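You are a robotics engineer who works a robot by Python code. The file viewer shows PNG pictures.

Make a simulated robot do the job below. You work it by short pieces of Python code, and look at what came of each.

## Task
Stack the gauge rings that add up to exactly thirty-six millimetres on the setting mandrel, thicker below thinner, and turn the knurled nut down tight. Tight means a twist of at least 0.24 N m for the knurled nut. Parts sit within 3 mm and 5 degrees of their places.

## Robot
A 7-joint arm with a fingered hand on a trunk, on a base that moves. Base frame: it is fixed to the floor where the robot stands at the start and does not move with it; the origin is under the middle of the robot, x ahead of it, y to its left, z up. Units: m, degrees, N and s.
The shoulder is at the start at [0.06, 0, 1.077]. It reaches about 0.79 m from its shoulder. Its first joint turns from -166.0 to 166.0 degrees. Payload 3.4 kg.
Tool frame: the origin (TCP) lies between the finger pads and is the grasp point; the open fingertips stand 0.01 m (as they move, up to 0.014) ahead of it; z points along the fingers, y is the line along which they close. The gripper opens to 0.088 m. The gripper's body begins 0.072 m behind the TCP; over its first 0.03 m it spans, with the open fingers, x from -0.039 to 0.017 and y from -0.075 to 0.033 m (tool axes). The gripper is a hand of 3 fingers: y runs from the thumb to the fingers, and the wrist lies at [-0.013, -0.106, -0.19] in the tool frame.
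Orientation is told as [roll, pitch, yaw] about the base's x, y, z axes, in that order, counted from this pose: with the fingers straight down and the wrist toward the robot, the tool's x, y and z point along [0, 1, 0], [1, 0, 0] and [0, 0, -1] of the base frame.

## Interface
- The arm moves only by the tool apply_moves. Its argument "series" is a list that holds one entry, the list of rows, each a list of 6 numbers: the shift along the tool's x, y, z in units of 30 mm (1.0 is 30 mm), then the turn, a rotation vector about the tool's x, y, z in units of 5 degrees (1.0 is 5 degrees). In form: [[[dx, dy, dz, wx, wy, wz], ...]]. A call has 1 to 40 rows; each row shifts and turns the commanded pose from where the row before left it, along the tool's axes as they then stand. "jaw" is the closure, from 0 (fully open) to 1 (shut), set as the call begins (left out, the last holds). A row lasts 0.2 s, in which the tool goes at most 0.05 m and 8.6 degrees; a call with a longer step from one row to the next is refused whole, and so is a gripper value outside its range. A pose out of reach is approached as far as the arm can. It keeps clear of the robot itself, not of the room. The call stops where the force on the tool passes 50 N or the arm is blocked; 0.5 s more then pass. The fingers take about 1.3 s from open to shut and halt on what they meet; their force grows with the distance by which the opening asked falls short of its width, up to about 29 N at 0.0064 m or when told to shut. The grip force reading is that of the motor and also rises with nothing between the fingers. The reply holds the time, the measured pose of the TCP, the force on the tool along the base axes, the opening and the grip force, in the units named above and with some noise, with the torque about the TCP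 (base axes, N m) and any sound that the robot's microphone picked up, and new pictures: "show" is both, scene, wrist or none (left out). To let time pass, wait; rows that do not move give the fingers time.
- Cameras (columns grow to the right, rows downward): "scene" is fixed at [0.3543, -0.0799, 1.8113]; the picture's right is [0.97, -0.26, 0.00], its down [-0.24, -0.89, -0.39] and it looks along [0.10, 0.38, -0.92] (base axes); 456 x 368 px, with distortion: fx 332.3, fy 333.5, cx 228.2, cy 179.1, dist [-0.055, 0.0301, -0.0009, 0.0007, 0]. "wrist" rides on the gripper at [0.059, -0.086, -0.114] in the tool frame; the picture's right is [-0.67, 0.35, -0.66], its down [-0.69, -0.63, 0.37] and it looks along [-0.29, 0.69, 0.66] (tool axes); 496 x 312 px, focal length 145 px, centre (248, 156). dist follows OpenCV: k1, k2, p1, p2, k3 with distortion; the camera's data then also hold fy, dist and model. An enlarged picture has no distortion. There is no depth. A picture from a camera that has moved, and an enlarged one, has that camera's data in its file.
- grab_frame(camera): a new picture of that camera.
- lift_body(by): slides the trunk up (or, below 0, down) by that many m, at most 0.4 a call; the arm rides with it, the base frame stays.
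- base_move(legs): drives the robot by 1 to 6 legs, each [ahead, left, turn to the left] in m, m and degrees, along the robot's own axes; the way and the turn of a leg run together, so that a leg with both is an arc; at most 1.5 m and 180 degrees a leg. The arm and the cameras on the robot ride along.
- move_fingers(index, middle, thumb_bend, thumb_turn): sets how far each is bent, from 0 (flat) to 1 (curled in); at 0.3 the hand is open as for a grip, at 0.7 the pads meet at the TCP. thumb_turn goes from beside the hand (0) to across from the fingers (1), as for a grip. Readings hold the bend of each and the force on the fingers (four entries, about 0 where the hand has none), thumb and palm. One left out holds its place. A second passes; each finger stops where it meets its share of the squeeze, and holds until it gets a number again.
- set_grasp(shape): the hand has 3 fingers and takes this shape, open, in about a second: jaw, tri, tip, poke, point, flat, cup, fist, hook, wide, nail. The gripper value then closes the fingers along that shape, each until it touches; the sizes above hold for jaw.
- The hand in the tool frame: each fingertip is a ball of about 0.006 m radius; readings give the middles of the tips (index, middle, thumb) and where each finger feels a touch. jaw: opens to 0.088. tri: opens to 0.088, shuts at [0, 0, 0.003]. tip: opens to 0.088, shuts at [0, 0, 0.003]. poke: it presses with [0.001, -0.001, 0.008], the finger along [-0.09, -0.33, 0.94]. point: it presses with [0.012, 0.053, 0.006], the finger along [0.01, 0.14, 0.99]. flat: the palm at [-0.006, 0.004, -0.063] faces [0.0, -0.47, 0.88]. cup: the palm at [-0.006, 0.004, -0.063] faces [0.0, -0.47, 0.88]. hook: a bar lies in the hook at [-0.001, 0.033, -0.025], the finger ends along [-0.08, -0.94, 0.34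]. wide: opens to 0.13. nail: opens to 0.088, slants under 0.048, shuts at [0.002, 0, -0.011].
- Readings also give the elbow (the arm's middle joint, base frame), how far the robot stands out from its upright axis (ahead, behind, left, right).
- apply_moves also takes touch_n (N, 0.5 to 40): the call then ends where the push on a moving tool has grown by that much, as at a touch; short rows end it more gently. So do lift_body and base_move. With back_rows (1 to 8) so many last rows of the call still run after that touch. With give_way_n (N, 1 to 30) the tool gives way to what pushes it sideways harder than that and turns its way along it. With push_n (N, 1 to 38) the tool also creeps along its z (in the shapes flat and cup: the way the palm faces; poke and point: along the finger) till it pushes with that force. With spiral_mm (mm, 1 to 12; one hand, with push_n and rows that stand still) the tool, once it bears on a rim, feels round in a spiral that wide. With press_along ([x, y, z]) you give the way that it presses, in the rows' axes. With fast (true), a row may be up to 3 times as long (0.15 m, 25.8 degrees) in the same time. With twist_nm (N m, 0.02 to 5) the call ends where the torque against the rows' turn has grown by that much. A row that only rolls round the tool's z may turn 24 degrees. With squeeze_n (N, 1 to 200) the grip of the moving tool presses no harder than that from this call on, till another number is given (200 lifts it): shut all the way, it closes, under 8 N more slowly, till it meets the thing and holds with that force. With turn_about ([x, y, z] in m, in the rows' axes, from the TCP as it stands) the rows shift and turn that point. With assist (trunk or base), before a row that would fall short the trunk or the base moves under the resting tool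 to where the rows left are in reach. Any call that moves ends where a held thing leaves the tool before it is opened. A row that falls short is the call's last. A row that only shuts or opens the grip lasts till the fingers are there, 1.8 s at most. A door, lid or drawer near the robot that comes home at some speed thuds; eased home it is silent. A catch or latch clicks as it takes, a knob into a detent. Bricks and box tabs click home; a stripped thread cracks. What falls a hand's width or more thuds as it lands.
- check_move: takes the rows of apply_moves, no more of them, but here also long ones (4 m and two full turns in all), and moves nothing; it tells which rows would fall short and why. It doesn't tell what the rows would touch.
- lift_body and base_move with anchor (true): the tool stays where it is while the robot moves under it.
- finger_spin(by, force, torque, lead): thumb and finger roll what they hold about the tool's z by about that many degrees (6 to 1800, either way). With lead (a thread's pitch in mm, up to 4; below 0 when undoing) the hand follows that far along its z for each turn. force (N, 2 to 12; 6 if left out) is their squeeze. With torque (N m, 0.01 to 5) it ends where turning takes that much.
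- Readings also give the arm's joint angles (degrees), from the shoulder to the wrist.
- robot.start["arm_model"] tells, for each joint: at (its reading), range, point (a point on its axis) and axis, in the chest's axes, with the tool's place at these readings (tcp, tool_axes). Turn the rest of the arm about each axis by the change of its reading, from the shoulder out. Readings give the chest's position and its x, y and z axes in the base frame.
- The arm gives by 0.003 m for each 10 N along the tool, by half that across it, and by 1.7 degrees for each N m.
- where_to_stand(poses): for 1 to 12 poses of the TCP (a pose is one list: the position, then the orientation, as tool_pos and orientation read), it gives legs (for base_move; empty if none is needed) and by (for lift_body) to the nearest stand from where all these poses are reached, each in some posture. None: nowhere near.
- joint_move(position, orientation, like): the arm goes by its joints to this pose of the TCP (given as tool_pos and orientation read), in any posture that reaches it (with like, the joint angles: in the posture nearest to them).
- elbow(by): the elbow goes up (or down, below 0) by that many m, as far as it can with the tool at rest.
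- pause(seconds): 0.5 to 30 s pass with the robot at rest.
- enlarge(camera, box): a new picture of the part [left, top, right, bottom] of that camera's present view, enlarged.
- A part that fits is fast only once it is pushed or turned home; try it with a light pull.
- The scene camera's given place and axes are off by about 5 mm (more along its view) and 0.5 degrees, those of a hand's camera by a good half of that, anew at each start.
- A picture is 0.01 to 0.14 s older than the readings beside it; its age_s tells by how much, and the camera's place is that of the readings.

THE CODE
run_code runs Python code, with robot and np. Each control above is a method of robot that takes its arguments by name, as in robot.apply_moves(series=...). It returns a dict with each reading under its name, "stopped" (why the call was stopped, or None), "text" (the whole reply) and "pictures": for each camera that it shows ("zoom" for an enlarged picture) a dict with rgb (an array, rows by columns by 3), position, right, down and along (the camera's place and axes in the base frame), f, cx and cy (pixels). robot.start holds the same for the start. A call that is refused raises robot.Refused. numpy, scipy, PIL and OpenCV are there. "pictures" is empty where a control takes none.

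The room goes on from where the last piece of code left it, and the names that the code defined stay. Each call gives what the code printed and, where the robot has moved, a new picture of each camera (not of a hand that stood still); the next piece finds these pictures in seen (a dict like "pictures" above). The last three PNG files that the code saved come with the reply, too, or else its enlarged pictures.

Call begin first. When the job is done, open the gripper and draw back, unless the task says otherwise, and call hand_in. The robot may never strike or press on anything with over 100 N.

Request:
begin()

```text
The code runs in /workdir/runs/start0.
clock: 0.0
tool_pos: [0.1772, 0.3632, 1.1497]
orientation: [0.0, -0.2, 0.0]
wrist_force: [0.0, 0.3, -0.5]
moment: [-0.02, -0.03, 0.03]
width: 0.0874
grip_force: 0.1
shape: jaw
bend: [0.3, 0.3, 0.3, 0.97]
finger forces: [0.0, 0.1, 0.1, 0.0, 0.1, 0.1]
fingertips: [[0.0042, 0.049, 0.002], [-0.0092, 0.0503, 0.0031], [-0.0003, -0.0499, 0.0011]]
joint angles: [11.0, -18.7, 84.6, 95.1, -17.4, 76.8, 77.5]
elbow: [-0.0147, 0.0483, 1.3213]
trunk travel left (down, up): [-0.55, 0.04]
robot x, y, heading: [0.0, 0.0007, -0.2]
stands out: [0.245, 0.245, 0.44, 0.237]
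chest position: [-0.0015, 0.0016, 1.0769]
chest axes: [[1.0, 0.0, 0.001], [0.0, 1.0, -0.0011], [-0.001, 0.0011, 1.0]]
at 0 s; pictures: scene, wrist
```

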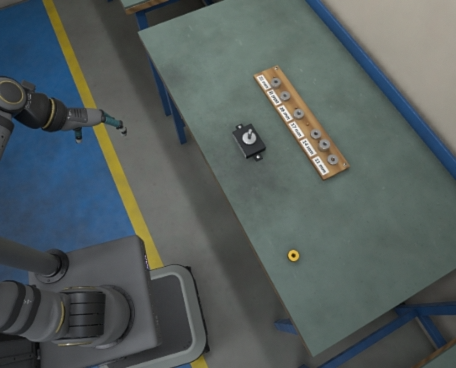

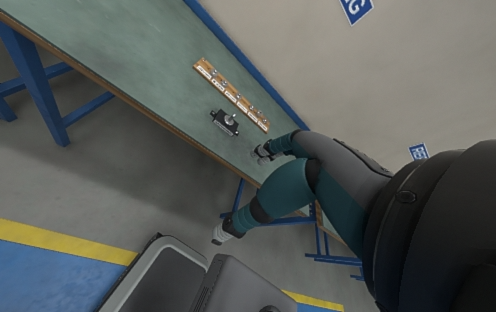

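```python
from PIL import Image
print(robot.start.keys())
print(robot.start['arm_model'])
for k,v in robot.start['pictures'].items():
    print(k,{a:b for a,b in v.items() if a!='rgb'})
r=robot.enlarge(camera='scene',box=[240,55,360,190])
print({a:b for a,b in r['pictures']['zoom'].items() if a!='rgb'}, r['pictures']['zoom']['rgb'].shape)
r=robot.enlarge(camera='scene',box=[220,110,280,170])
r=robot.enlarge(camera='scene',box=[268,230,318,280])
```

```text
dict_keys(['stopped', 'text', 'clock', 'tool_pos', 'orientation', 'wrist_force', 'moment', 'width', 'grip_force', 'shape', 'bend', 'finger forces', 'fingertips', 'joint angles', 'elbow', 'trunk travel left (down, up)', 'robot x, y, heading', 'stands out', 'chest position', 'chest axes', 'pictures', 'arm_model'])
{'at': [11.03, -18.72, 84.61, 95.13, -17.39, 76.84, 77.51], 'range': [[-164.0, 164.0], [-84.0, 118.0], [-147.0, 147.0], [2.0, 147.0], [-164.0, 164.0], [-115.0, 115.0], [-172.0, 172.0]], 'point': [[0.0609, -0.001, -0.1532], [0.0611, -0.0011, 0.0003], [0.0365, 0.0036, 0.0743], [-0.0112, 0.0475, 0.2481], [0.0092, 0.147, 0.2751], [0.0736, 0.3478, 0.2637], [0.1157, 0.3479, 0.2078]], 'axis': [[-0.001, 0.0011, -1.0], [0.1914, 0.9815, 0.0009], [-0.3141, 0.0604, 0.9475], [-0.9078, 0.273, -0.3183], [0.3048, 0.9509, -0.0539], [-0.7803, 0.2169, -0.5866], [0.6012, 0.0013, -0.7991]], 'slides': [False, False, False, False, False, False, False], 'tcp': [0.1794, 0.3608, 0.0739], 'tool_axes': [[-0.0004, 1.0, 0.0014], [1.0, 0.0004, -0.0008], [-0.0008, 0.0014, -1.0]]}
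scene {'position': array([ 0.3543, -0.0799,  1.8113]), 'right': array([ 0.9658, -0.2593,  0.    ]), 'down': array([-0.2388, -0.8894, -0.3897]), 'along': array([ 0.1011,  0.3764, -0.9209]), 'f': 332.3, 'cx': 228.2, 'cy': 179.1, 'fy': 333.5, 'dist': array([-0.055 ,  0.0301, -0.0009,  0.0007,  0.    ]), 'model': 'radial', 'age_s': 0.068}
wrist {'position': array([0.0911, 0.4214, 1.2648]), 'right': array([ 0.3468, -0.6701,  0.6564]), 'down': array([-0.6299, -0.6848, -0.3663]), 'along': array([ 0.6949, -0.2864, -0.6596]), 'f': 145.0, 'cx': 248.0, 'cy': 156.0, 'age_s': 0.028}
{'position': array([ 0.3543, -0.0799,  1.8113]), 'right': array([ 0.9658, -0.2593,  0.    ]), 'down': array([-0.2388, -0.8894, -0.3897]), 'along': array([ 0.1011,  0.3764, -0.9209]), 'f': 909.1, 'cx': 29.1, 'cy': 342.4, 'age_s': 0.068} (373, 456, 3)
at 0 s; pictures: 002_zoom.png, 003_zoom.png, 004_zoom.png
```

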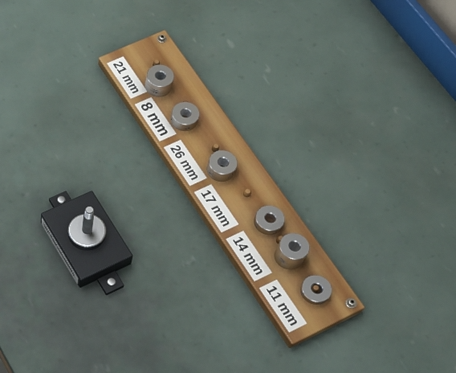

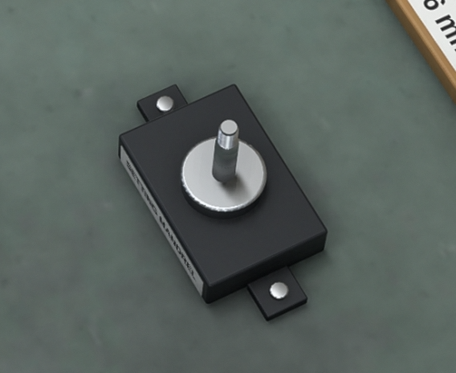

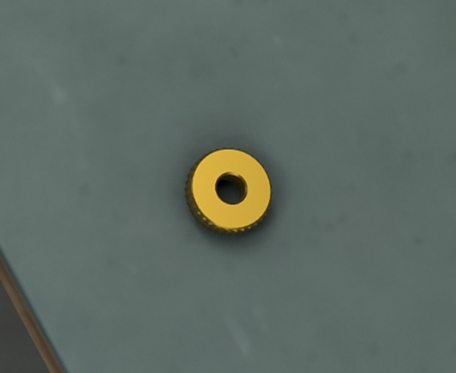

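```python
r1=robot.enlarge(camera='scene',box=[250,62,310,112])
r2=robot.enlarge(camera='scene',box=[272,95,332,145])
r3=robot.enlarge(camera='scene',box=[295,125,355,180])
```

```text
at 0 s; pictures: 005_zoom.png, 006_zoom.png, 007_zoom.png
```

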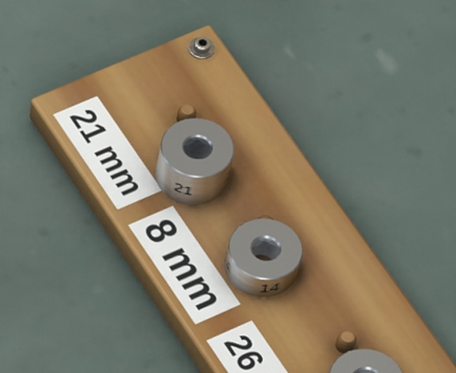

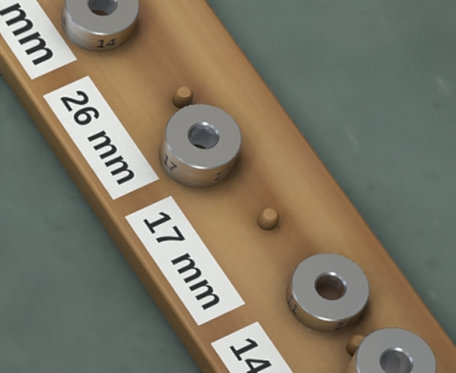

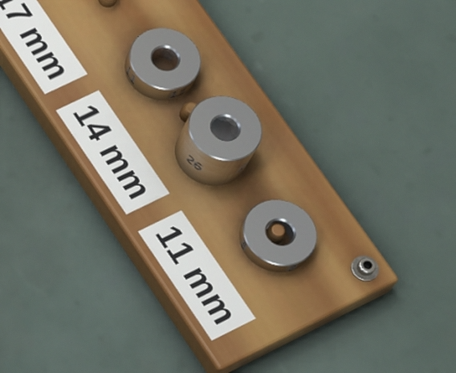

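```python
import cv2
from scipy.spatial.transform import Rotation as Rot
def ray(p,u,v):
    if 'dist' in p:
        K=np.array([[p['f'],0,p['cx']],[0,p.get('fy',p['f']),p['cy']],[0,0,1]])
        x,y=cv2.undistortPoints(np.array([[[u,v]]],float),K,np.array(p['dist'])).ravel()
    else:
        x=(u-p['cx'])/p['f'];y=(v-p['cy'])/p.get('fy',p['f'])
    d=np.array(p['right'])*x+np.array(p['down'])*y+np.array(p['along'])
    return np.array(p['position']),d/np.linalg.norm(d)
def onz(p,u,v,z):
    o,d=ray(p,u,v);return o+d*(z-o[2])/d[2]
def tri(rays):
    A=np.zeros((3,3));b=np.zeros(3)
    for o,d in rays:
        M=np.eye(3)-np.outer(d,d);A+=M;b+=M@o
    X=np.linalg.solve(A,b)
    return X,[float(np.linalg.norm(np.cross(X-o,d))) for o,d in rays]
def proj(p,X):
    d=np.array(X)-p['position']
    x=d@p['right']/(d@p['along']);y=d@p['down']/(d@p['along'])
    if 'dist' in p:
        k1,k2,p1,p2,k3=p['dist'];r2=x*x+y*y;s=1+k1*r2+k2*r2*r2+k3*r2**3
        x,y=x*s+2*p1*x*y+p2*(r2+2*x*x),y*s+p1*(r2+2*y*y)+2*p2*x*y
    return np.array([p['cx']+p['f']*x,p['cy']+p.get('fy',p['f'])*y])
S1,S2,S3=[r['pictures']['zoom'] for r in (r1,r2,r3)]
Sm=robot.enlarge(camera='scene',box=[220,110,280,170])['pictures']['zoom']
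W1=robot.enlarge(camera='wrist',box=[185,50,280,140])['pictures']['zoom']
W2=robot.enlarge(camera='wrist',box=[200,100,250,140])['pictures']['zoom']
print(W1['rgb'].shape)
```

```text
(312, 496, 3)
at 0 s; pictures: 008_zoom.png, 009_zoom.png, 010_zoom.png
```

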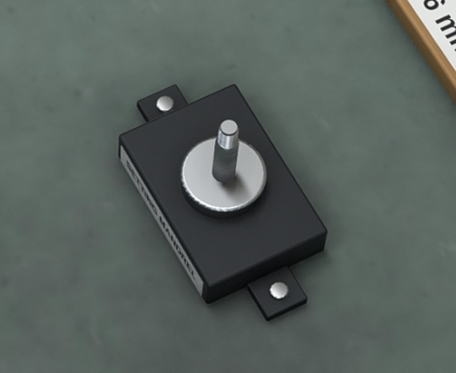

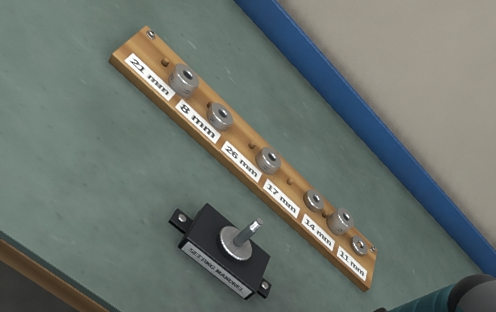

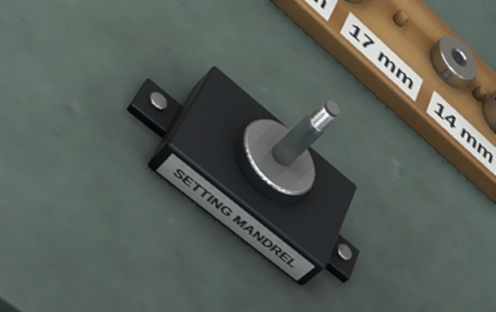

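```python
for n,a,b in [('mtop',(Sm,229,128),(W2,332,107)),('bolt1',(Sm,165,103),(W2,158,100)),('bolt2',(Sm,279,290),(W2,344,251)),('disc',(Sm,224,175),(W2,279,157)),
  ('r21',(S1,197,146),(W1,188,76)),('r14',(S1,265,248),(W1,223,113)),('r17',(S2,203,134),(W1,272,156)),('r11',(S2,330,286),(W1,317,199)),('r26',(S3,226,126),(W1,345,216)),('r8',(S3,280,232),(W1,361,244)),
  ('scr1',(S1,202,45),(W1,152,34)),('scr2',(S3,367,266),(W1,373,249))]:
    X,e=tri([ray(*a),ray(*b)]);print(n,X.round(4),np.round(e,4))
sc=robot.start['pictures']['scene']
print(onz(sc,293.5,255.5,0.87))
```

```text
mtop [0.5539 0.4089 0.9376] [0.0051 0.0051]
bolt1 [0.5405 0.4687 0.8725] [0.0055 0.0055]
bolt2 [0.5664 0.349  0.8708] [0.0051 0.0051]
disc [0.5538 0.4086 0.8926] [0.0051 0.0051]
r21 [0.7023 0.59   0.8996] [0.0076 0.0076]
r14 [0.7168 0.5336 0.8933] [0.0063 0.0063]
r17 [0.7359 0.4543 0.8959] [0.0062 0.0062]
r11 [0.7641 0.3699 0.8903] [0.0066 0.0066]
r26 [0.7734 0.3236 0.9017] [0.0061 0.0061]
r8 [0.7841 0.2729 0.8861] [0.0059 0.0059]
scr1 [0.7304 0.6592 0.8825] [0.0073 0.0073]
scr2 [0.8187 0.2481 0.8785] [0.0071 0.0071]
[0.57482454 0.03221374 0.87      ]
at 0 s; pictures: none, as the robot has not moved
```

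```python
for uv in [(139,33),(230,205),(313,355)]: print(onz(sc,*uv,0.865).round(3))
for uv in [(275,325),(183,142),(167,113)]: print('leg',onz(sc,*uv,0.0).round(3))
poses=[[0.554,0.409,0.90,0,0,12],[0.554,0.409,1.0,0,0,12],[0.736,0.454,0.885,0,0,12],[0.784,0.273,0.88,0,0,12],[0.764,0.37,0.98,0,0,12],[0.575,0.032,0.87,0,0,12]]
r=robot.where_to_stand(poses=poses);print(r['text'])
Image.fromarray(sc['rgb']).resize((1368,1104),Image.LANCZOS).save('sc.png')
```

```text
[0.284 0.984 0.865]
[0.442 0.224 0.865]
[ 0.541 -0.221  0.865]
leg [ 0.574 -0.17   0.   ]
leg [0.346 0.975 0.   ]
leg [0.29  1.211 0.   ]
legs: [[0.225, 0.15, 0.0]]
by: 0.0
at 0 s; pictures: scene, wrist, sc.png
```

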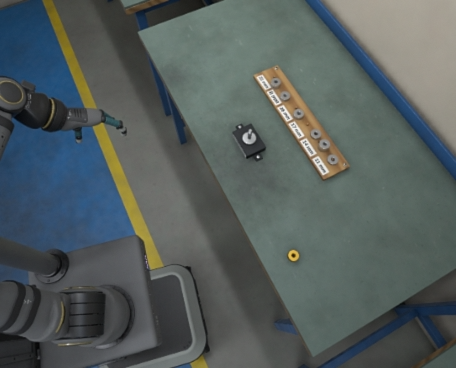

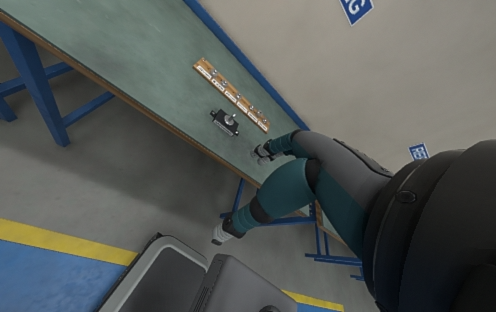

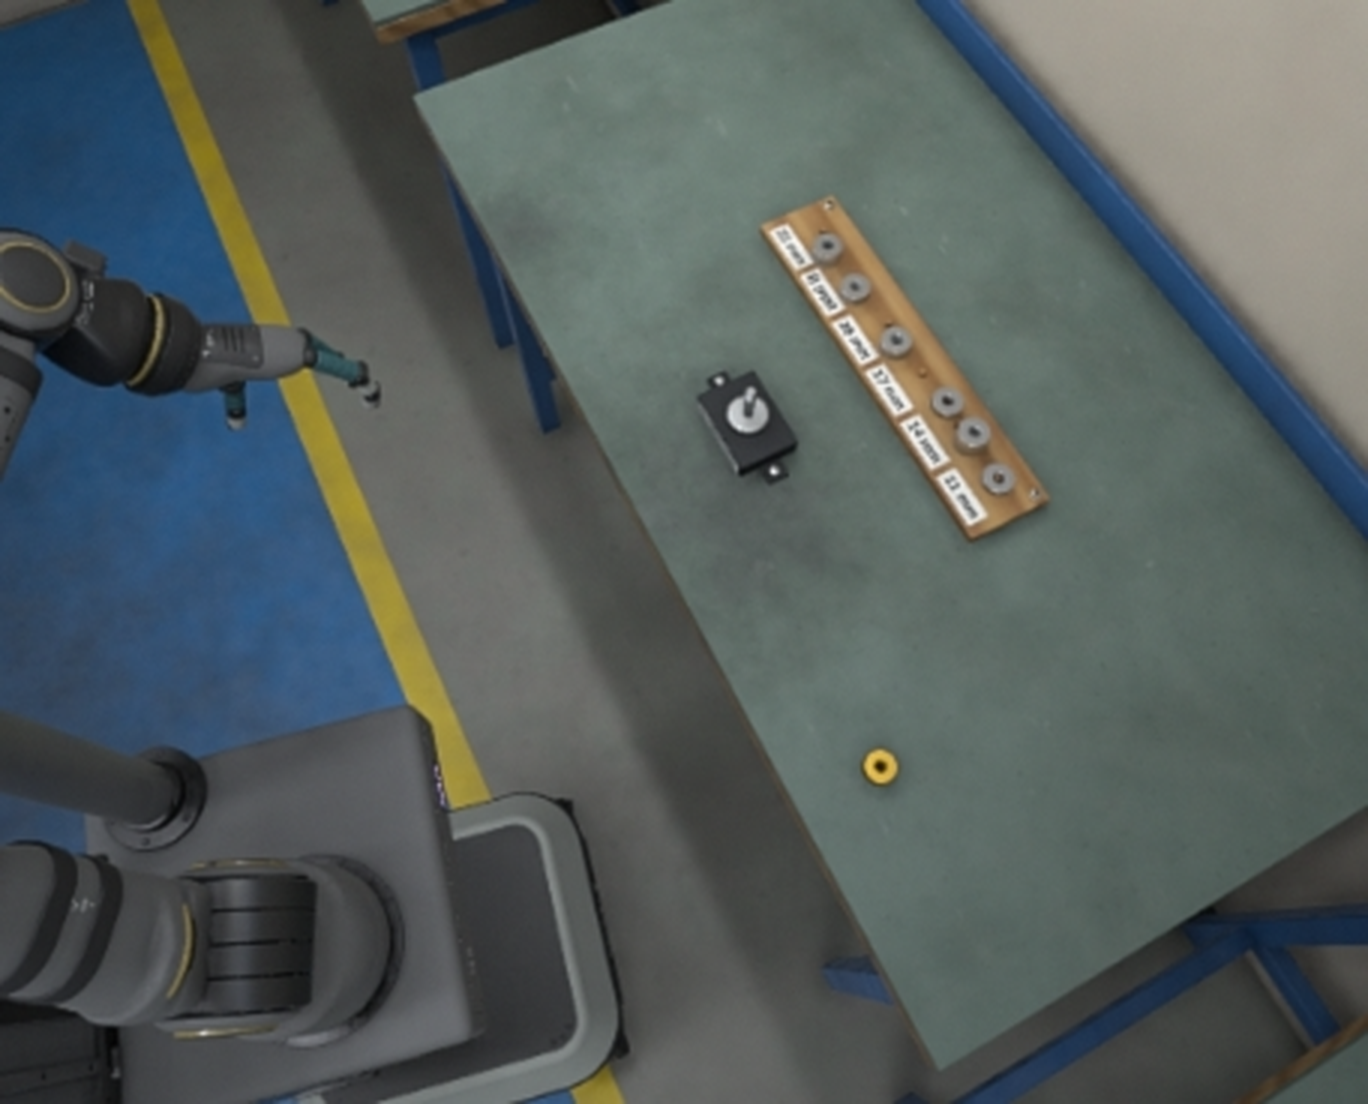

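```python
r=robot.base_move(legs=[[0,0,12.2],[0.2,0.14,0]]);print(r['text'])
```

```text
clock: 2.9
tool_pos: [0.2609, 0.5713, 1.1496]
orientation: [-0.2, 0.0, 12.3]
wrist_force: [0.0, -1.1, -0.7]
moment: [0.01, 0.0, -0.03]
width: 0.0875
grip_force: 0.0
shape: jaw
bend: [0.3, 0.3, 0.3, 0.97]
finger forces: [0.0, 0.1, 0.0, 0.0, 0.1, 0.0]
fingertips: [[0.0042, 0.049, 0.002], [-0.0092, 0.0503, 0.0031], [-0.0003, -0.0499, 0.0011]]
joint angles: [11.1, -18.8, 84.7, 95.1, -17.4, 76.9, 77.5]
elbow: [0.1409, 0.2238, 1.3284]
trunk travel left (down, up): [-0.55, 0.04]
robot x, y, heading: [0.1641, 0.1795, 12.0]
stands out: [0.274, 0.25, 0.441, 0.281]
chest position: [0.1653, 0.1794, 1.077]
chest axes: [[0.977, 0.2134, 0.0008], [-0.2134, 0.977, -0.0012], [-0.0011, 0.001, 1.0]]
at 3 s; pictures: scene, wrist
```

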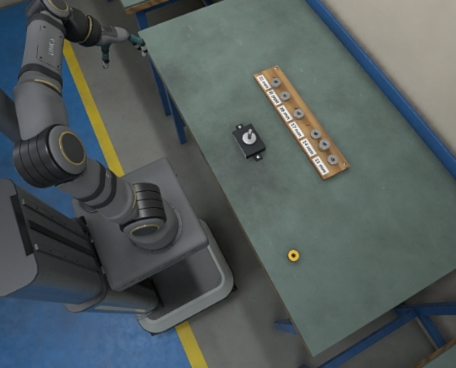

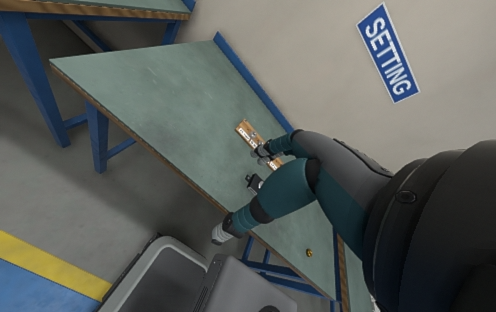

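```python
R0=np.array([[0,1,0],[1,0,0],[0,0,-1]],float).T
def Rof(rpy): return Rot.from_euler('xyz',rpy,degrees=True).as_matrix()@R0
def rpyof(R): return Rot.from_matrix(R@R0.T).as_euler('xyz',degrees=True)
last=r
def brief(r,extra=()):
    keys=['clock','tool_pos','orientation','wrist_force','moment','width','grip_force','joint angles']+list(extra)
    print(' | '.join(f"{k}:{r.get(k)}" for k in keys),'| stopped:',r['stopped'])
def state(n=1):
    global last
    P=[];O=[]
    for i in range(n):
        r=robot.apply_moves(series=[[[0]*6]]);P.append(r['tool_pos']);O.append(r['orientation'])
    last=r
    return np.mean(P,0),Rot.from_matrix([Rof(o) for o in O]).mean().as_matrix()
def mkrows(p0,Ra,p1,Rb,step=0.03,astep=6.0,nmin=1):
    dp=np.array(p1)-p0
    rv=Rot.from_matrix(Ra.T@Rb).as_rotvec()
    n=max(nmin,int(np.ceil(np.linalg.norm(dp)/step)),int(np.ceil(np.degrees(np.linalg.norm(rv))/astep)))
    rows=[];R=Ra.copy();dR=Rot.from_rotvec(rv/n).as_matrix()
    for i in range(n):
        rows.append([float(x) for x in list(R.T@dp/n/0.03)+list(np.degrees(rv/n)/5)]);R=R@dR
    return rows
def goto(pos,rpy,step=0.03,astep=6.0,n=1,check=False,quiet=False,**kw):
    global last
    p0,Ra=state(n)
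    rows=mkrows(p0,Ra,pos,Rof(rpy),step,astep)
    if check:
        print(robot.check_move(series=[rows])['text']);return
    for i in range(0,len(rows),40):
        r=robot.apply_moves(series=[rows[i:i+40]],**kw);last=r
        if r['stopped']: break
    if not quiet or r['stopped']: brief(r)
    return r
Ps=[robot.apply_moves(series=[[[0]*6]]) for i in range(6)]
print(np.std([p['tool_pos'] for p in Ps],0),np.std([p['orientation'] for p in Ps],0),np.std([p['wrist_force'] for p in Ps],0))
print(Ps[-1]['text'])
goto([0.50,0.40,1.05],[0,0,12],check=True)
```

```text
[6.87184271e-05 4.71404521e-05 0.00000000e+00] [2.77555756e-17 0.00000000e+00 3.72677996e-02] [0.47404876 0.63683244 0.48876261]
clock: 5.3
tool_pos: [0.262, 0.5714, 1.1518]
orientation: [-0.2, 0.0, 12.3]
wrist_force: [-0.6, 0.0, 0.3]
mean force: [0.2, -0.14, 0.16]
moment: [0.02, -0.02, 0.01]
width: 0.0875
grip_force: 0.0
shape: jaw
bend: [0.3, 0.3, 0.3, 0.97]
finger forces: [0.0, 0.0, 0.0, 0.0, 0.0, 0.0]
fingertips: [[0.0042, 0.049, 0.002], [-0.0092, 0.0503, 0.0031], [-0.0003, -0.0499, 0.0011]]
joint angles: [10.6, -18.7, 84.0, 95.3, -17.5, 76.8, 77.4]
elbow: [0.1415, 0.2221, 1.3213]
joints allow a turn about the tool's z of: [0.0, -190.0]
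trunk travel left (down, up): [-0.55, 0.04]
robot x, y, heading: [0.164, 0.1793, 12.0]
stands out: [0.274, 0.25, 0.439, 0.281]
chest position: [0.1651, 0.1791, 1.077]
chest axes: [[0.9769, 0.2135, 0.001], [-0.2135, 0.9769, -0.0011], [-0.0012, 0.0008, 1.0]]
every row is in reach
fingertips at the last pose, as now bent (base frame): [[0.548, 0.415, 1.046], [0.552, 0.402, 1.045], [0.452, 0.39, 1.047]]
at 6 s; pictures: scene, wrist
```

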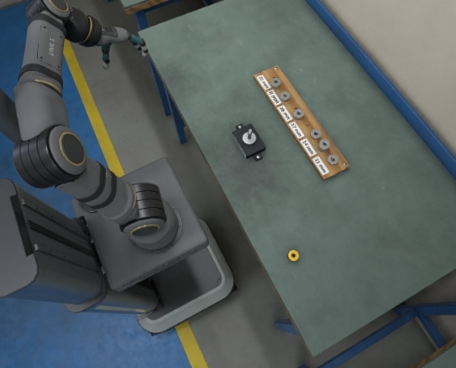

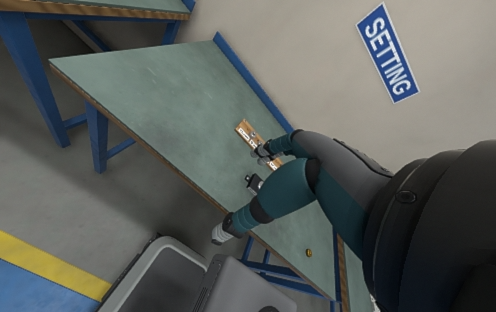

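```python
r=goto([0.54,0.40,1.05],[0,0,12]);print(r['text'])
```

```text
clock:9.2 | tool_pos:[0.5414, 0.4005, 1.0477] | orientation:[-0.1, 0.0, 11.9] | wrist_force:[-0.2, -0.9, -0.3] | moment:[-0.04, 0.01, 0.0] | width:0.0875 | grip_force:0.1 | joint angles:[0.5, -12.5, 24.3, 126.6, -18.6, 32.3, 38.1] | stopped: None
clock: 9.2
tool_pos: [0.5414, 0.4005, 1.0477]
orientation: [-0.1, 0.0, 11.9]
wrist_force: [-0.2, -0.9, -0.3]
moment: [-0.04, 0.01, 0.0]
width: 0.0875
grip_force: 0.1
shape: jaw
bend: [0.3, 0.3, 0.3, 0.97]
finger forces: [0.0, 0.0, 0.0, 0.0, 0.0, 0.1]
fingertips: [[0.0042, 0.049, 0.002], [-0.0092, 0.0503, 0.0031], [-0.0003, -0.0499, 0.0011]]
joint angles: [0.5, -12.5, 24.3, 126.6, -18.6, 32.3, 38.1]
elbow: [0.1937, 0.2019, 1.3401]
joints allow a turn about the tool's z of: [140.0, -200.0]
trunk travel left (down, up): [-0.55, 0.04]
robot x, y, heading: [0.164, 0.1793, 12.0]
stands out: [0.479, 0.25, 0.269, 0.281]
chest position: [0.1656, 0.1789, 1.077]
chest axes: [[0.9769, 0.2135, 0.0006], [-0.2135, 0.9769, -0.0007], [-0.0007, 0.0006, 1.0]]
at 9 s; pictures: scene, wrist
```

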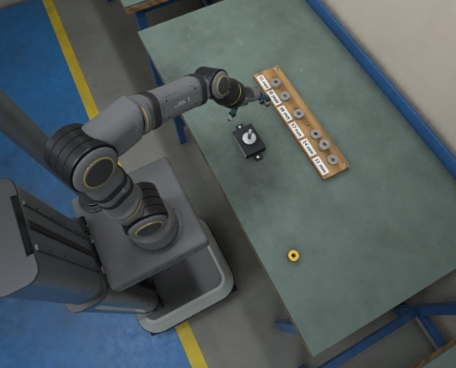

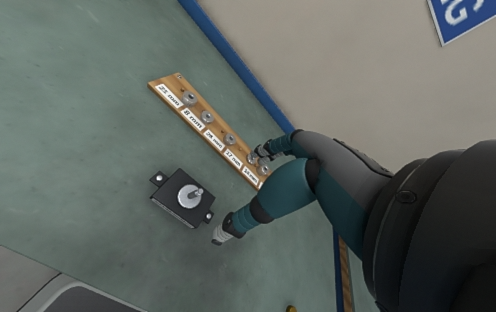

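```python
views=[]
def zoomat(cam,X,half=26,store=True):
    g=robot.grab_frame(camera=cam)
    p=g['pictures'][cam]
    u,v=proj(p,X)
    H,W=p['rgb'].shape[:2]
    hw=half*W/H
    box=[int(round(u-hw)),int(round(v-half)),int(round(u+hw)),int(round(v+half))]
    box=[max(0,box[0]),max(0,box[1]),min(W,box[2]),min(H,box[3])]
    r=robot.enlarge(camera=cam,box=box)
    z=dict(r['pictures']['zoom']);z['cam']=cam
    z['tool_pos']=np.array(r.get('tool_pos',g.get('tool_pos',last['tool_pos'])));z['rpy']=np.array(r.get('orientation',g.get('orientation',last['orientation'])))
    z['tips']=r.get('fingertips',last['fingertips'])
    if store: views.append(z);z['id']=len(views)-1
    return z
def sheet(zs,name,cols=2,scale=1):
    ims=[z['rgb'] if isinstance(z,dict) else z for z in zs]
    h=max(i.shape[0] for i in ims);w=max(i.shape[1] for i in ims)
    rows=(len(ims)+cols-1)//cols
    S=np.zeros((rows*h,cols*w,3),np.uint8)
    for k,i in enumerate(ims): S[k//cols*h:k//cols*h+i.shape[0],k%cols*w:k%cols*w+i.shape[1]]=i
    if scale!=1: S=cv2.resize(S,None,fx=scale,fy=scale,interpolation=cv2.INTER_CUBIC)
    Image.fromarray(S).save(name)
M=np.array([0.554,0.409,0.9376])
zs=[]
z=zoomat('wrist',M-[0,0,0.045],36);zs.append(z)
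print(robot.grab_frame(camera='wrist').keys())
r=goto([0.545,0.42,0.99],[0,0,12])
z=zoomat('wrist',M-[0,0,0.045],48);zs.append(z)
sheet(zs,'a.png',scale=1.5)
```

```text
dict_keys(['stopped', 'text', 'taken', 'pictures'])
clock:10.7 | tool_pos:[0.5435, 0.4199, 0.9916] | orientation:[0.2, -0.3, 11.9] | wrist_force:[0.2, -0.2, 0.3] | moment:[0.0, 0.0, -0.01] | width:0.0875 | grip_force:0.1 | joint angles:[4.9, -3.3, 32.9, 129.4, -38.3, 24.7, 60.1] | stopped: None
at 11 s; pictures: scene, wrist, a.png
```

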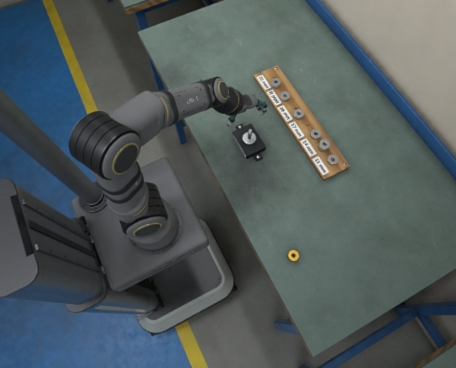

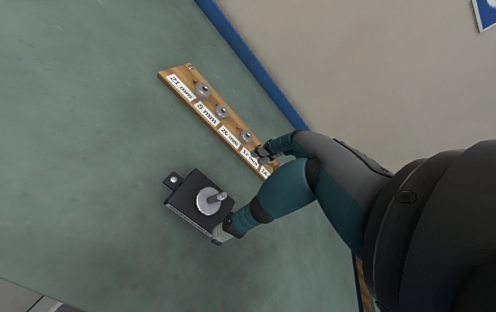

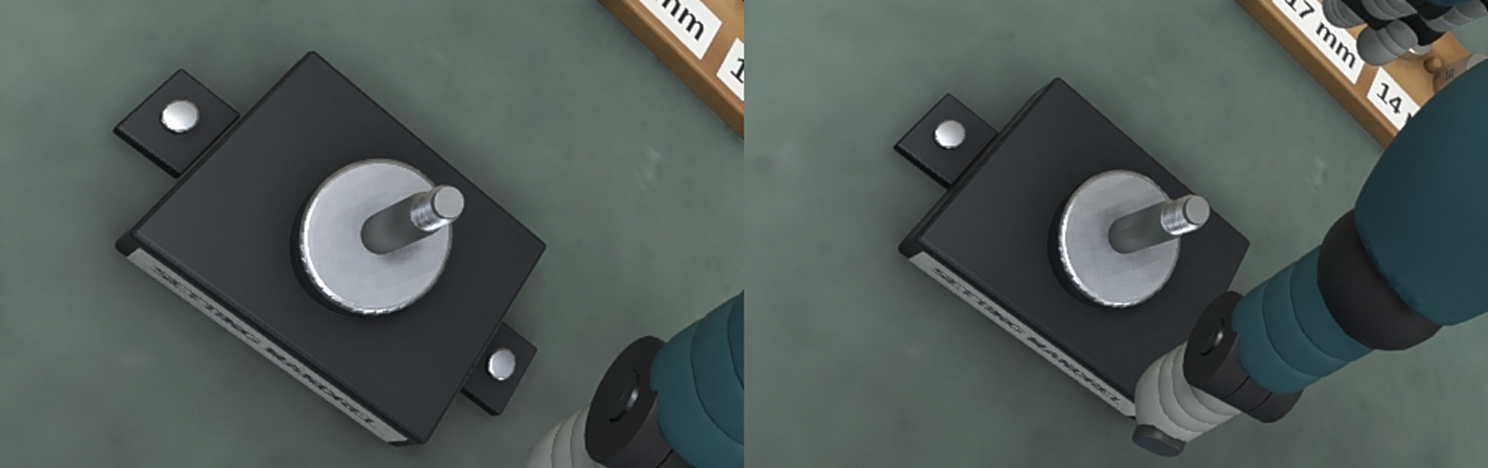

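```python
zs=[]
for yaw in [60,105,12,-35,-75]:
    R=Rof([0,0,yaw])
    p=M-R@np.array([0.012,0.015,0.05])
    p0,Ra=state()
    t=robot.check_move(series=[mkrows(p0,Ra,p,R)])['text']
    if 'every row is in reach' not in t: print(yaw,t[-500:]);continue
    r=goto(p,[0,0,yaw])
    robot.pause(seconds=0.5)
    zs.append(zoomat('wrist',M-[0,0,0.045],48))
sheet(zs,'a.png',scale=1.5)
```

```text
clock:13.7 | tool_pos:[0.5579, 0.3892, 0.9879] | orientation:[0.1, 0.2, 60.2] | wrist_force:[0.0, 0.0, -0.1] | moment:[0.05, 0.01, 0.01] | width:0.0875 | grip_force:0.1 | joint angles:[-5.5, 1.4, 0.7, 125.5, 47.1, 33.0, -77.5] | stopped: None
clock:17.0 | tool_pos:[0.5703, 0.3981, 0.988] | orientation:[-0.1, 0.1, 105.0] | wrist_force:[-0.2, 0.1, 1.2] | moment:[0.0, 0.02, -0.03] | width:0.0875 | grip_force:0.0 | joint angles:[-1.3, 19.2, 2.1, 102.7, 41.0, 64.5, -109.8] | stopped: None
clock:21.8 | tool_pos:[0.5394, 0.3939, 0.9886] | orientation:[0.1, 0.1, 11.8] | wrist_force:[0.5, 0.6, -0.2] | moment:[-0.02, 0.0, -0.02] | width:0.0875 | grip_force:0.2 | joint angles:[15.8, -8.3, 39.6, 133.8, -28.1, 20.9, 49.2] | stopped: None
clock:25.0 | tool_pos:[0.5368, 0.4069, 0.987] | orientation:[0.1, 0.1, -35.0] | wrist_force:[0.8, -0.5, -0.2] | moment:[-0.01, -0.04, -0.02] | width:0.0875 | grip_force:0.1 | joint angles:[11.9, 13.1, 53.8, 117.5, -53.8, 66.0, 116.7] | stopped: None
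clock:27.9 | tool_pos:[0.5371, 0.4211, 0.9868] | orientation:[0.0, -0.3, -74.9] | wrist_force:[-0.6, -0.3, 0.1] | moment:[-0.01, 0.01, 0.03] | width:0.0875 | grip_force:0.1 | joint angles:[-2.1, 32.0, 45.9, 94.9, -47.0, 94.5, 146.4] | stopped: None
at 28 s; pictures: scene, wrist, a.png
```

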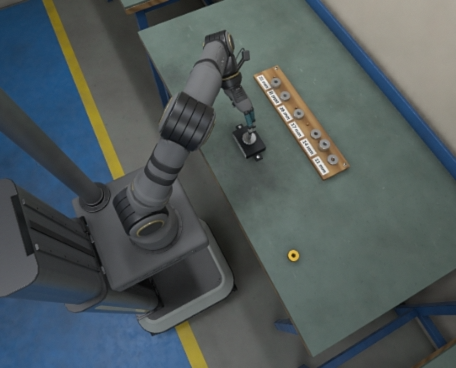

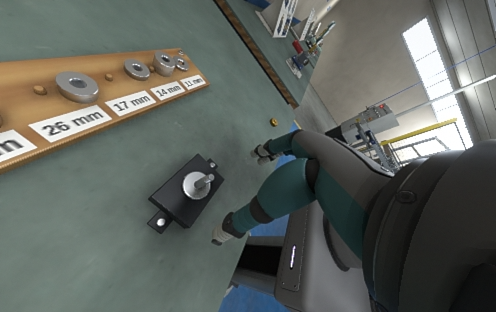

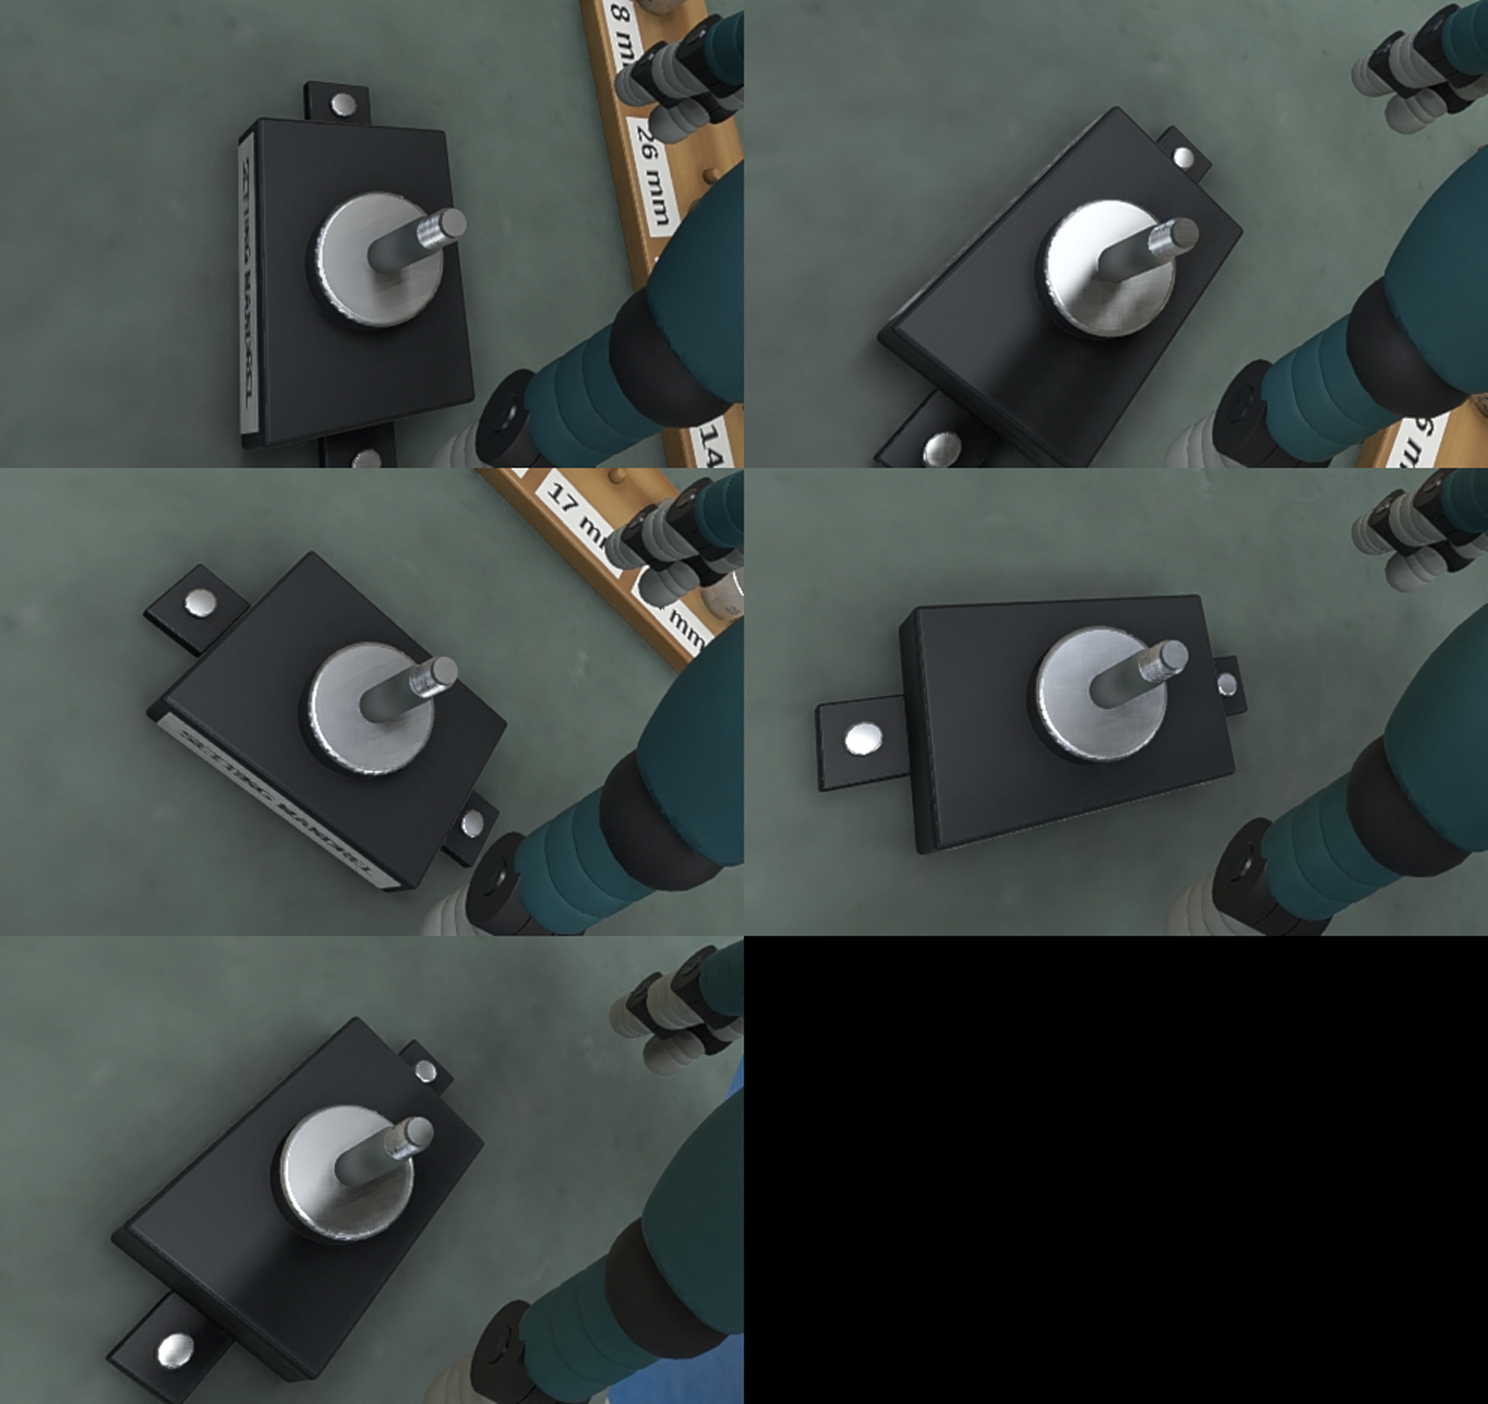

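```python
from scipy.optimize import least_squares
obs=[]
def add(i,s=1.5,**k):
    for n,(u,v) in k.items(): obs.append((i,n,(u+0.5)/s-0.5,(v+0.5)/s-0.5))
add(0,m=(448,202),b1=(180,116),b2=(501,364))
add(1,m=(451,211),b1=(206,134))
add(2,m=(453,223),b1=(344,104))
add(3,m=(441,232),b1=(440,157),b2=(198,449))
add(4,m=(444,203),b1=(200,135),b2=(472,355))
add(5,m=(430,187),b1=(120,271),b2=(483,216))
add(6,m=(420,196),b1=(176,415),b2=(426,135))
def corr(p,d):
    q=dict(p);C=np.array([p['right'],p['down'],p['along']]).T
    q['position']=p['position']+C@d[:3]
    C2=C@Rot.from_rotvec(d[3:6]).as_matrix()
    q['right'],q['down'],q['along']=C2.T
    return q
def BA(obs,init):
    names=sorted({o[1] for o in obs})
    def res(x):
        d=x[:6];out=[]
        for i,n,u,v in obs:
            k=names.index(n);out+=list(proj(corr(views[i],d),x[6+3*k:9+3*k])-[u,v])
        return np.array(out+list(d[:3]/0.003)+list(d[3:]/np.radians(0.3)))
    s=least_squares(res,np.concatenate([np.zeros(6)]+[init[n] for n in names]),x_scale=1e-3)
    cov=np.linalg.inv(s.jac.T@s.jac)
    print('d',(s.x[:3]*1000).round(2),np.degrees(s.x[3:6]).round(2),'sd',(np.sqrt(np.diag(cov))[:3]*1000).round(2))
    print('res',s.fun[:-6].round(1))
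    P={n:s.x[6+3*k:9+3*k] for k,n in enumerate(names)}
    for n in P: print(n,P[n].round(4))
    return s.x[:6],P
D,P=BA(obs,dict(m=M,b1=[0.54,0.469,0.872],b2=[0.566,0.349,0.872]))
print([round(v['f']) for v in views])
```

```text
d [ 0.08 -2.54  1.84] [-0.04  0.01  0.21] sd [2.17 1.35 2.23]
res [-0.5 -0.2 -0.1 -0.7 -0.  -0.4 -1.2 -0.2 -2.3  0.  -1.5 -1.8 -1.  -1.2
  0.7  1.6  1.1  1.5  0.8  0.8  0.8 -0.2  1.1 -0.2  0.5  0.1  1.4  1.4
  0.2  1.4  0.4  2.  -0.2 -1.8  0.2 -2.  -0.3  0.5]
b1 [0.5484 0.4687 0.864 ]
b2 [0.5724 0.3484 0.8637]
m [0.5605 0.4082 0.9301]
[628, 471, 470, 471, 470, 471, 470]
at 28 s; pictures: none, as the robot has not moved
```

```python
M=P['m'].copy()
r=goto([0.55,0.41,1.02],[0,0,12])
r=goto([0.72,0.42,0.97],[0,0,12])
robot.pause(seconds=0.5)
off=np.array([0.0066,-0.001,-0.008])
G={'r17':np.array([0.7359,0.4543,0.8959])+off,'r11':np.array([0.7641,0.3699,0.8903])+off,'r8':np.array([0.7841,0.2729,0.8861])+off,'r26':np.array([0.7734,0.3236,0.9017])+off,'r14':np.array([0.7168,0.5336,0.8933])+off,'r21':np.array([0.7023,0.59,0.8996])+off}
zs=[zoomat('wrist',G['r17'],26),zoomat('wrist',G['r14'],26)]
r=goto([0.745,0.335,0.96],[0,0,12])
robot.pause(seconds=0.5)
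zs+=[zoomat('wrist',G['r11'],26),zoomat('wrist',G['r17'],26)]
r=goto([0.765,0.24,0.95],[0,0,12])
robot.pause(seconds=0.5)
zs+=[zoomat('wrist',G['r8'],26),zoomat('wrist',G['r11'],26)]
print([z['id'] for z in zs])
sheet(zs,'a.png',scale=1.5)
```

```text
clock:32.1 | tool_pos:[0.5511, 0.4111, 1.0206] | orientation:[0.1, 0.1, 11.6] | wrist_force:[-0.6, 0.0, -0.5] | moment:[0.03, 0.02, -0.03] | width:0.0875 | grip_force:0.2 | joint angles:[18.0, -8.5, 42.2, 126.9, -21.1, 27.4, 42.2] | stopped: None
clock:34.1 | tool_pos:[0.7178, 0.4223, 0.9695] | orientation:[-0.2, 0.1, 12.1] | wrist_force:[0.5, -0.7, 0.5] | moment:[-0.02, 0.02, 0.01] | width:0.0875 | grip_force:0.0 | joint angles:[13.2, 33.1, 35.3, 92.3, -53.2, 32.2, 51.0] | stopped: None
clock:36.3 | tool_pos:[0.7462, 0.3311, 0.9583] | orientation:[0.3, -0.1, 12.2] | wrist_force:[0.4, -0.3, -0.3] | moment:[0.02, 0.02, 0.02] | width:0.0875 | grip_force:0.0 | joint angles:[29.3, 35.0, 39.8, 94.1, -49.4, 26.5, 36.9] | stopped: None
clock:38.4 | tool_pos:[0.7661, 0.2411, 0.9542] | orientation:[-0.2, 0.0, 12.3] | wrist_force:[0.4, -1.3, 0.9] | moment:[-0.03, -0.02, 0.0] | width:0.0875 | grip_force:0.1 | joint angles:[44.2, 39.0, 45.0, 92.1, -43.4, 25.8, 19.0] | stopped: None
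[7, 8, 9, 10, 11, 12]
at 39 s; pictures: scene, wrist, a.png
```

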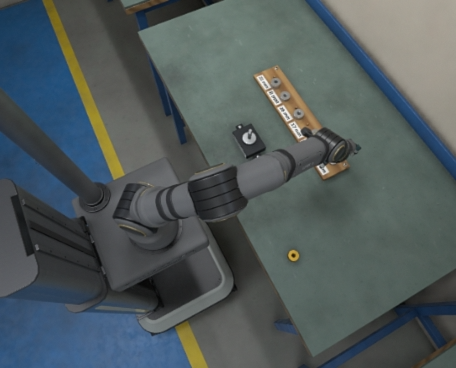

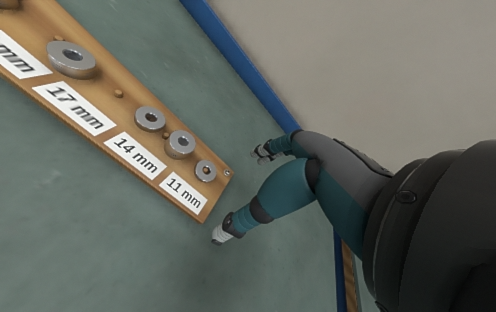

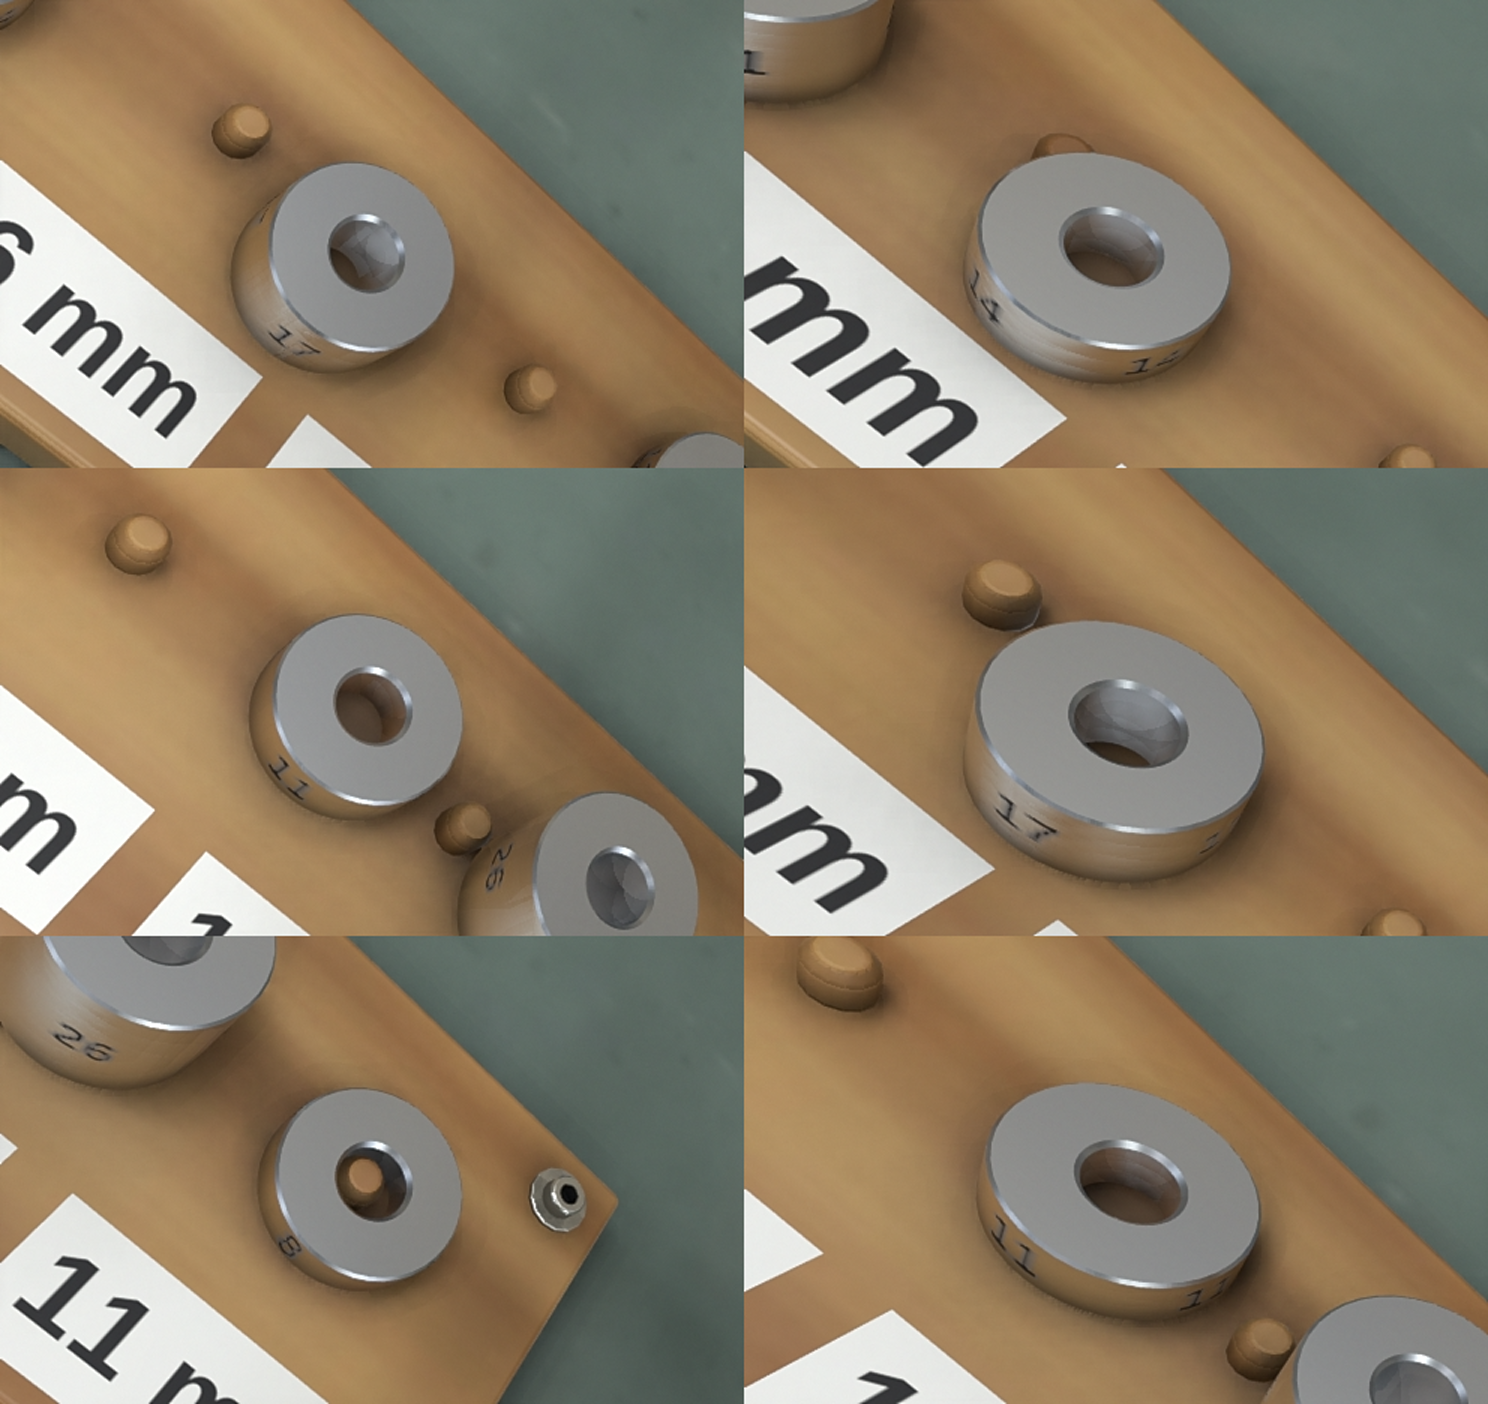

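```python
add(7,r17=(367,253));add(9,r11=(373,238));add(10,r17=(384,256));add(11,r8=(374,245));add(12,r11=(387,246))
zs=[]
for n,yaw in [('r8',65),('r11',65),('r17',65)]:
    R=Rof([0,0,yaw])
    p=G[n]-R@np.array([0.012,0.015,0.0]);p[2]=0.945
    p0,Ra=state()
    t=robot.check_move(series=[mkrows(p0,Ra,p,R)])['text']
    if 'every row is in reach' not in t: print(yaw,t[-500:]);continue
    r=goto(p,[0,0,yaw]);print(p.round(4))
    brief(robot.pause(seconds=0.5))
    zs.append(zoomat('wrist',G[n],26))
print([z['id'] for z in zs])
sheet(zs,'a.png',scale=1.5)
```

```text
clock:41.7 | tool_pos:[0.7958, 0.2515, 0.9412] | orientation:[0.2, 0.3, 64.7] | wrist_force:[-0.2, -0.5, 0.8] | moment:[0.04, 0.01, 0.02] | width:0.0875 | grip_force:0.0 | joint angles:[44.1, 73.9, 72.2, 52.6, -36.8, 62.9, -55.4] | stopped: None
[0.7952 0.2532 0.945 ]
clock:42.2 | tool_pos:[0.7957, 0.2515, 0.9413] | orientation:[0.1, 0.3, 64.7] | wrist_force:[0.3, -0.3, -0.4] | moment:[0.01, 0.03, 0.04] | width:0.0875 | grip_force:0.1 | joint angles:[44.1, 73.8, 72.2, 52.7, -36.9, 62.8, -55.3] | stopped: None
clock:44.1 | tool_pos:[0.7769, 0.3514, 0.9454] | orientation:[0.2, -0.1, 65.1] | wrist_force:[-0.1, 0.4, -0.6] | moment:[0.02, -0.02, 0.0] | width:0.0875 | grip_force:0.1 | joint angles:[38.0, 70.7, 71.5, 61.5, -39.6, 54.5, -43.0] | stopped: None
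[0.7752 0.3502 0.945 ]
clock:44.6 | tool_pos:[0.7769, 0.3515, 0.9454] | orientation:[0.0, -0.1, 65.2] | wrist_force:[0.2, 0.5, -0.3] | moment:[-0.01, -0.04, 0.02] | width:0.0875 | grip_force:0.1 | joint angles:[38.1, 70.7, 71.5, 61.5, -39.6, 54.5, -43.0] | stopped: None
clock:46.4 | tool_pos:[0.7453, 0.4344, 0.9481] | orientation:[0.0, -0.1, 65.2] | wrist_force:[-0.7, 0.4, 0.3] | moment:[0.01, -0.02, 0.0] | width:0.0875 | grip_force:0.0 | joint angles:[30.8, 65.9, 67.9, 68.3, -40.3, 47.0, -31.5] | stopped: None
[0.747  0.4346 0.945 ]
clock:46.9 | tool_pos:[0.7451, 0.4344, 0.9482] | orientation:[0.0, -0.1, 65.2] | wrist_force:[-0.8, 0.1, -0.5] | moment:[-0.04, 0.0, 0.0] | width:0.0875 | grip_force:0.1 | joint angles:[30.8, 65.9, 67.9, 68.3, -40.3, 47.0, -31.5] | stopped: None
[13, 14, 15]
at 47 s; pictures: scene, wrist, a.png
```

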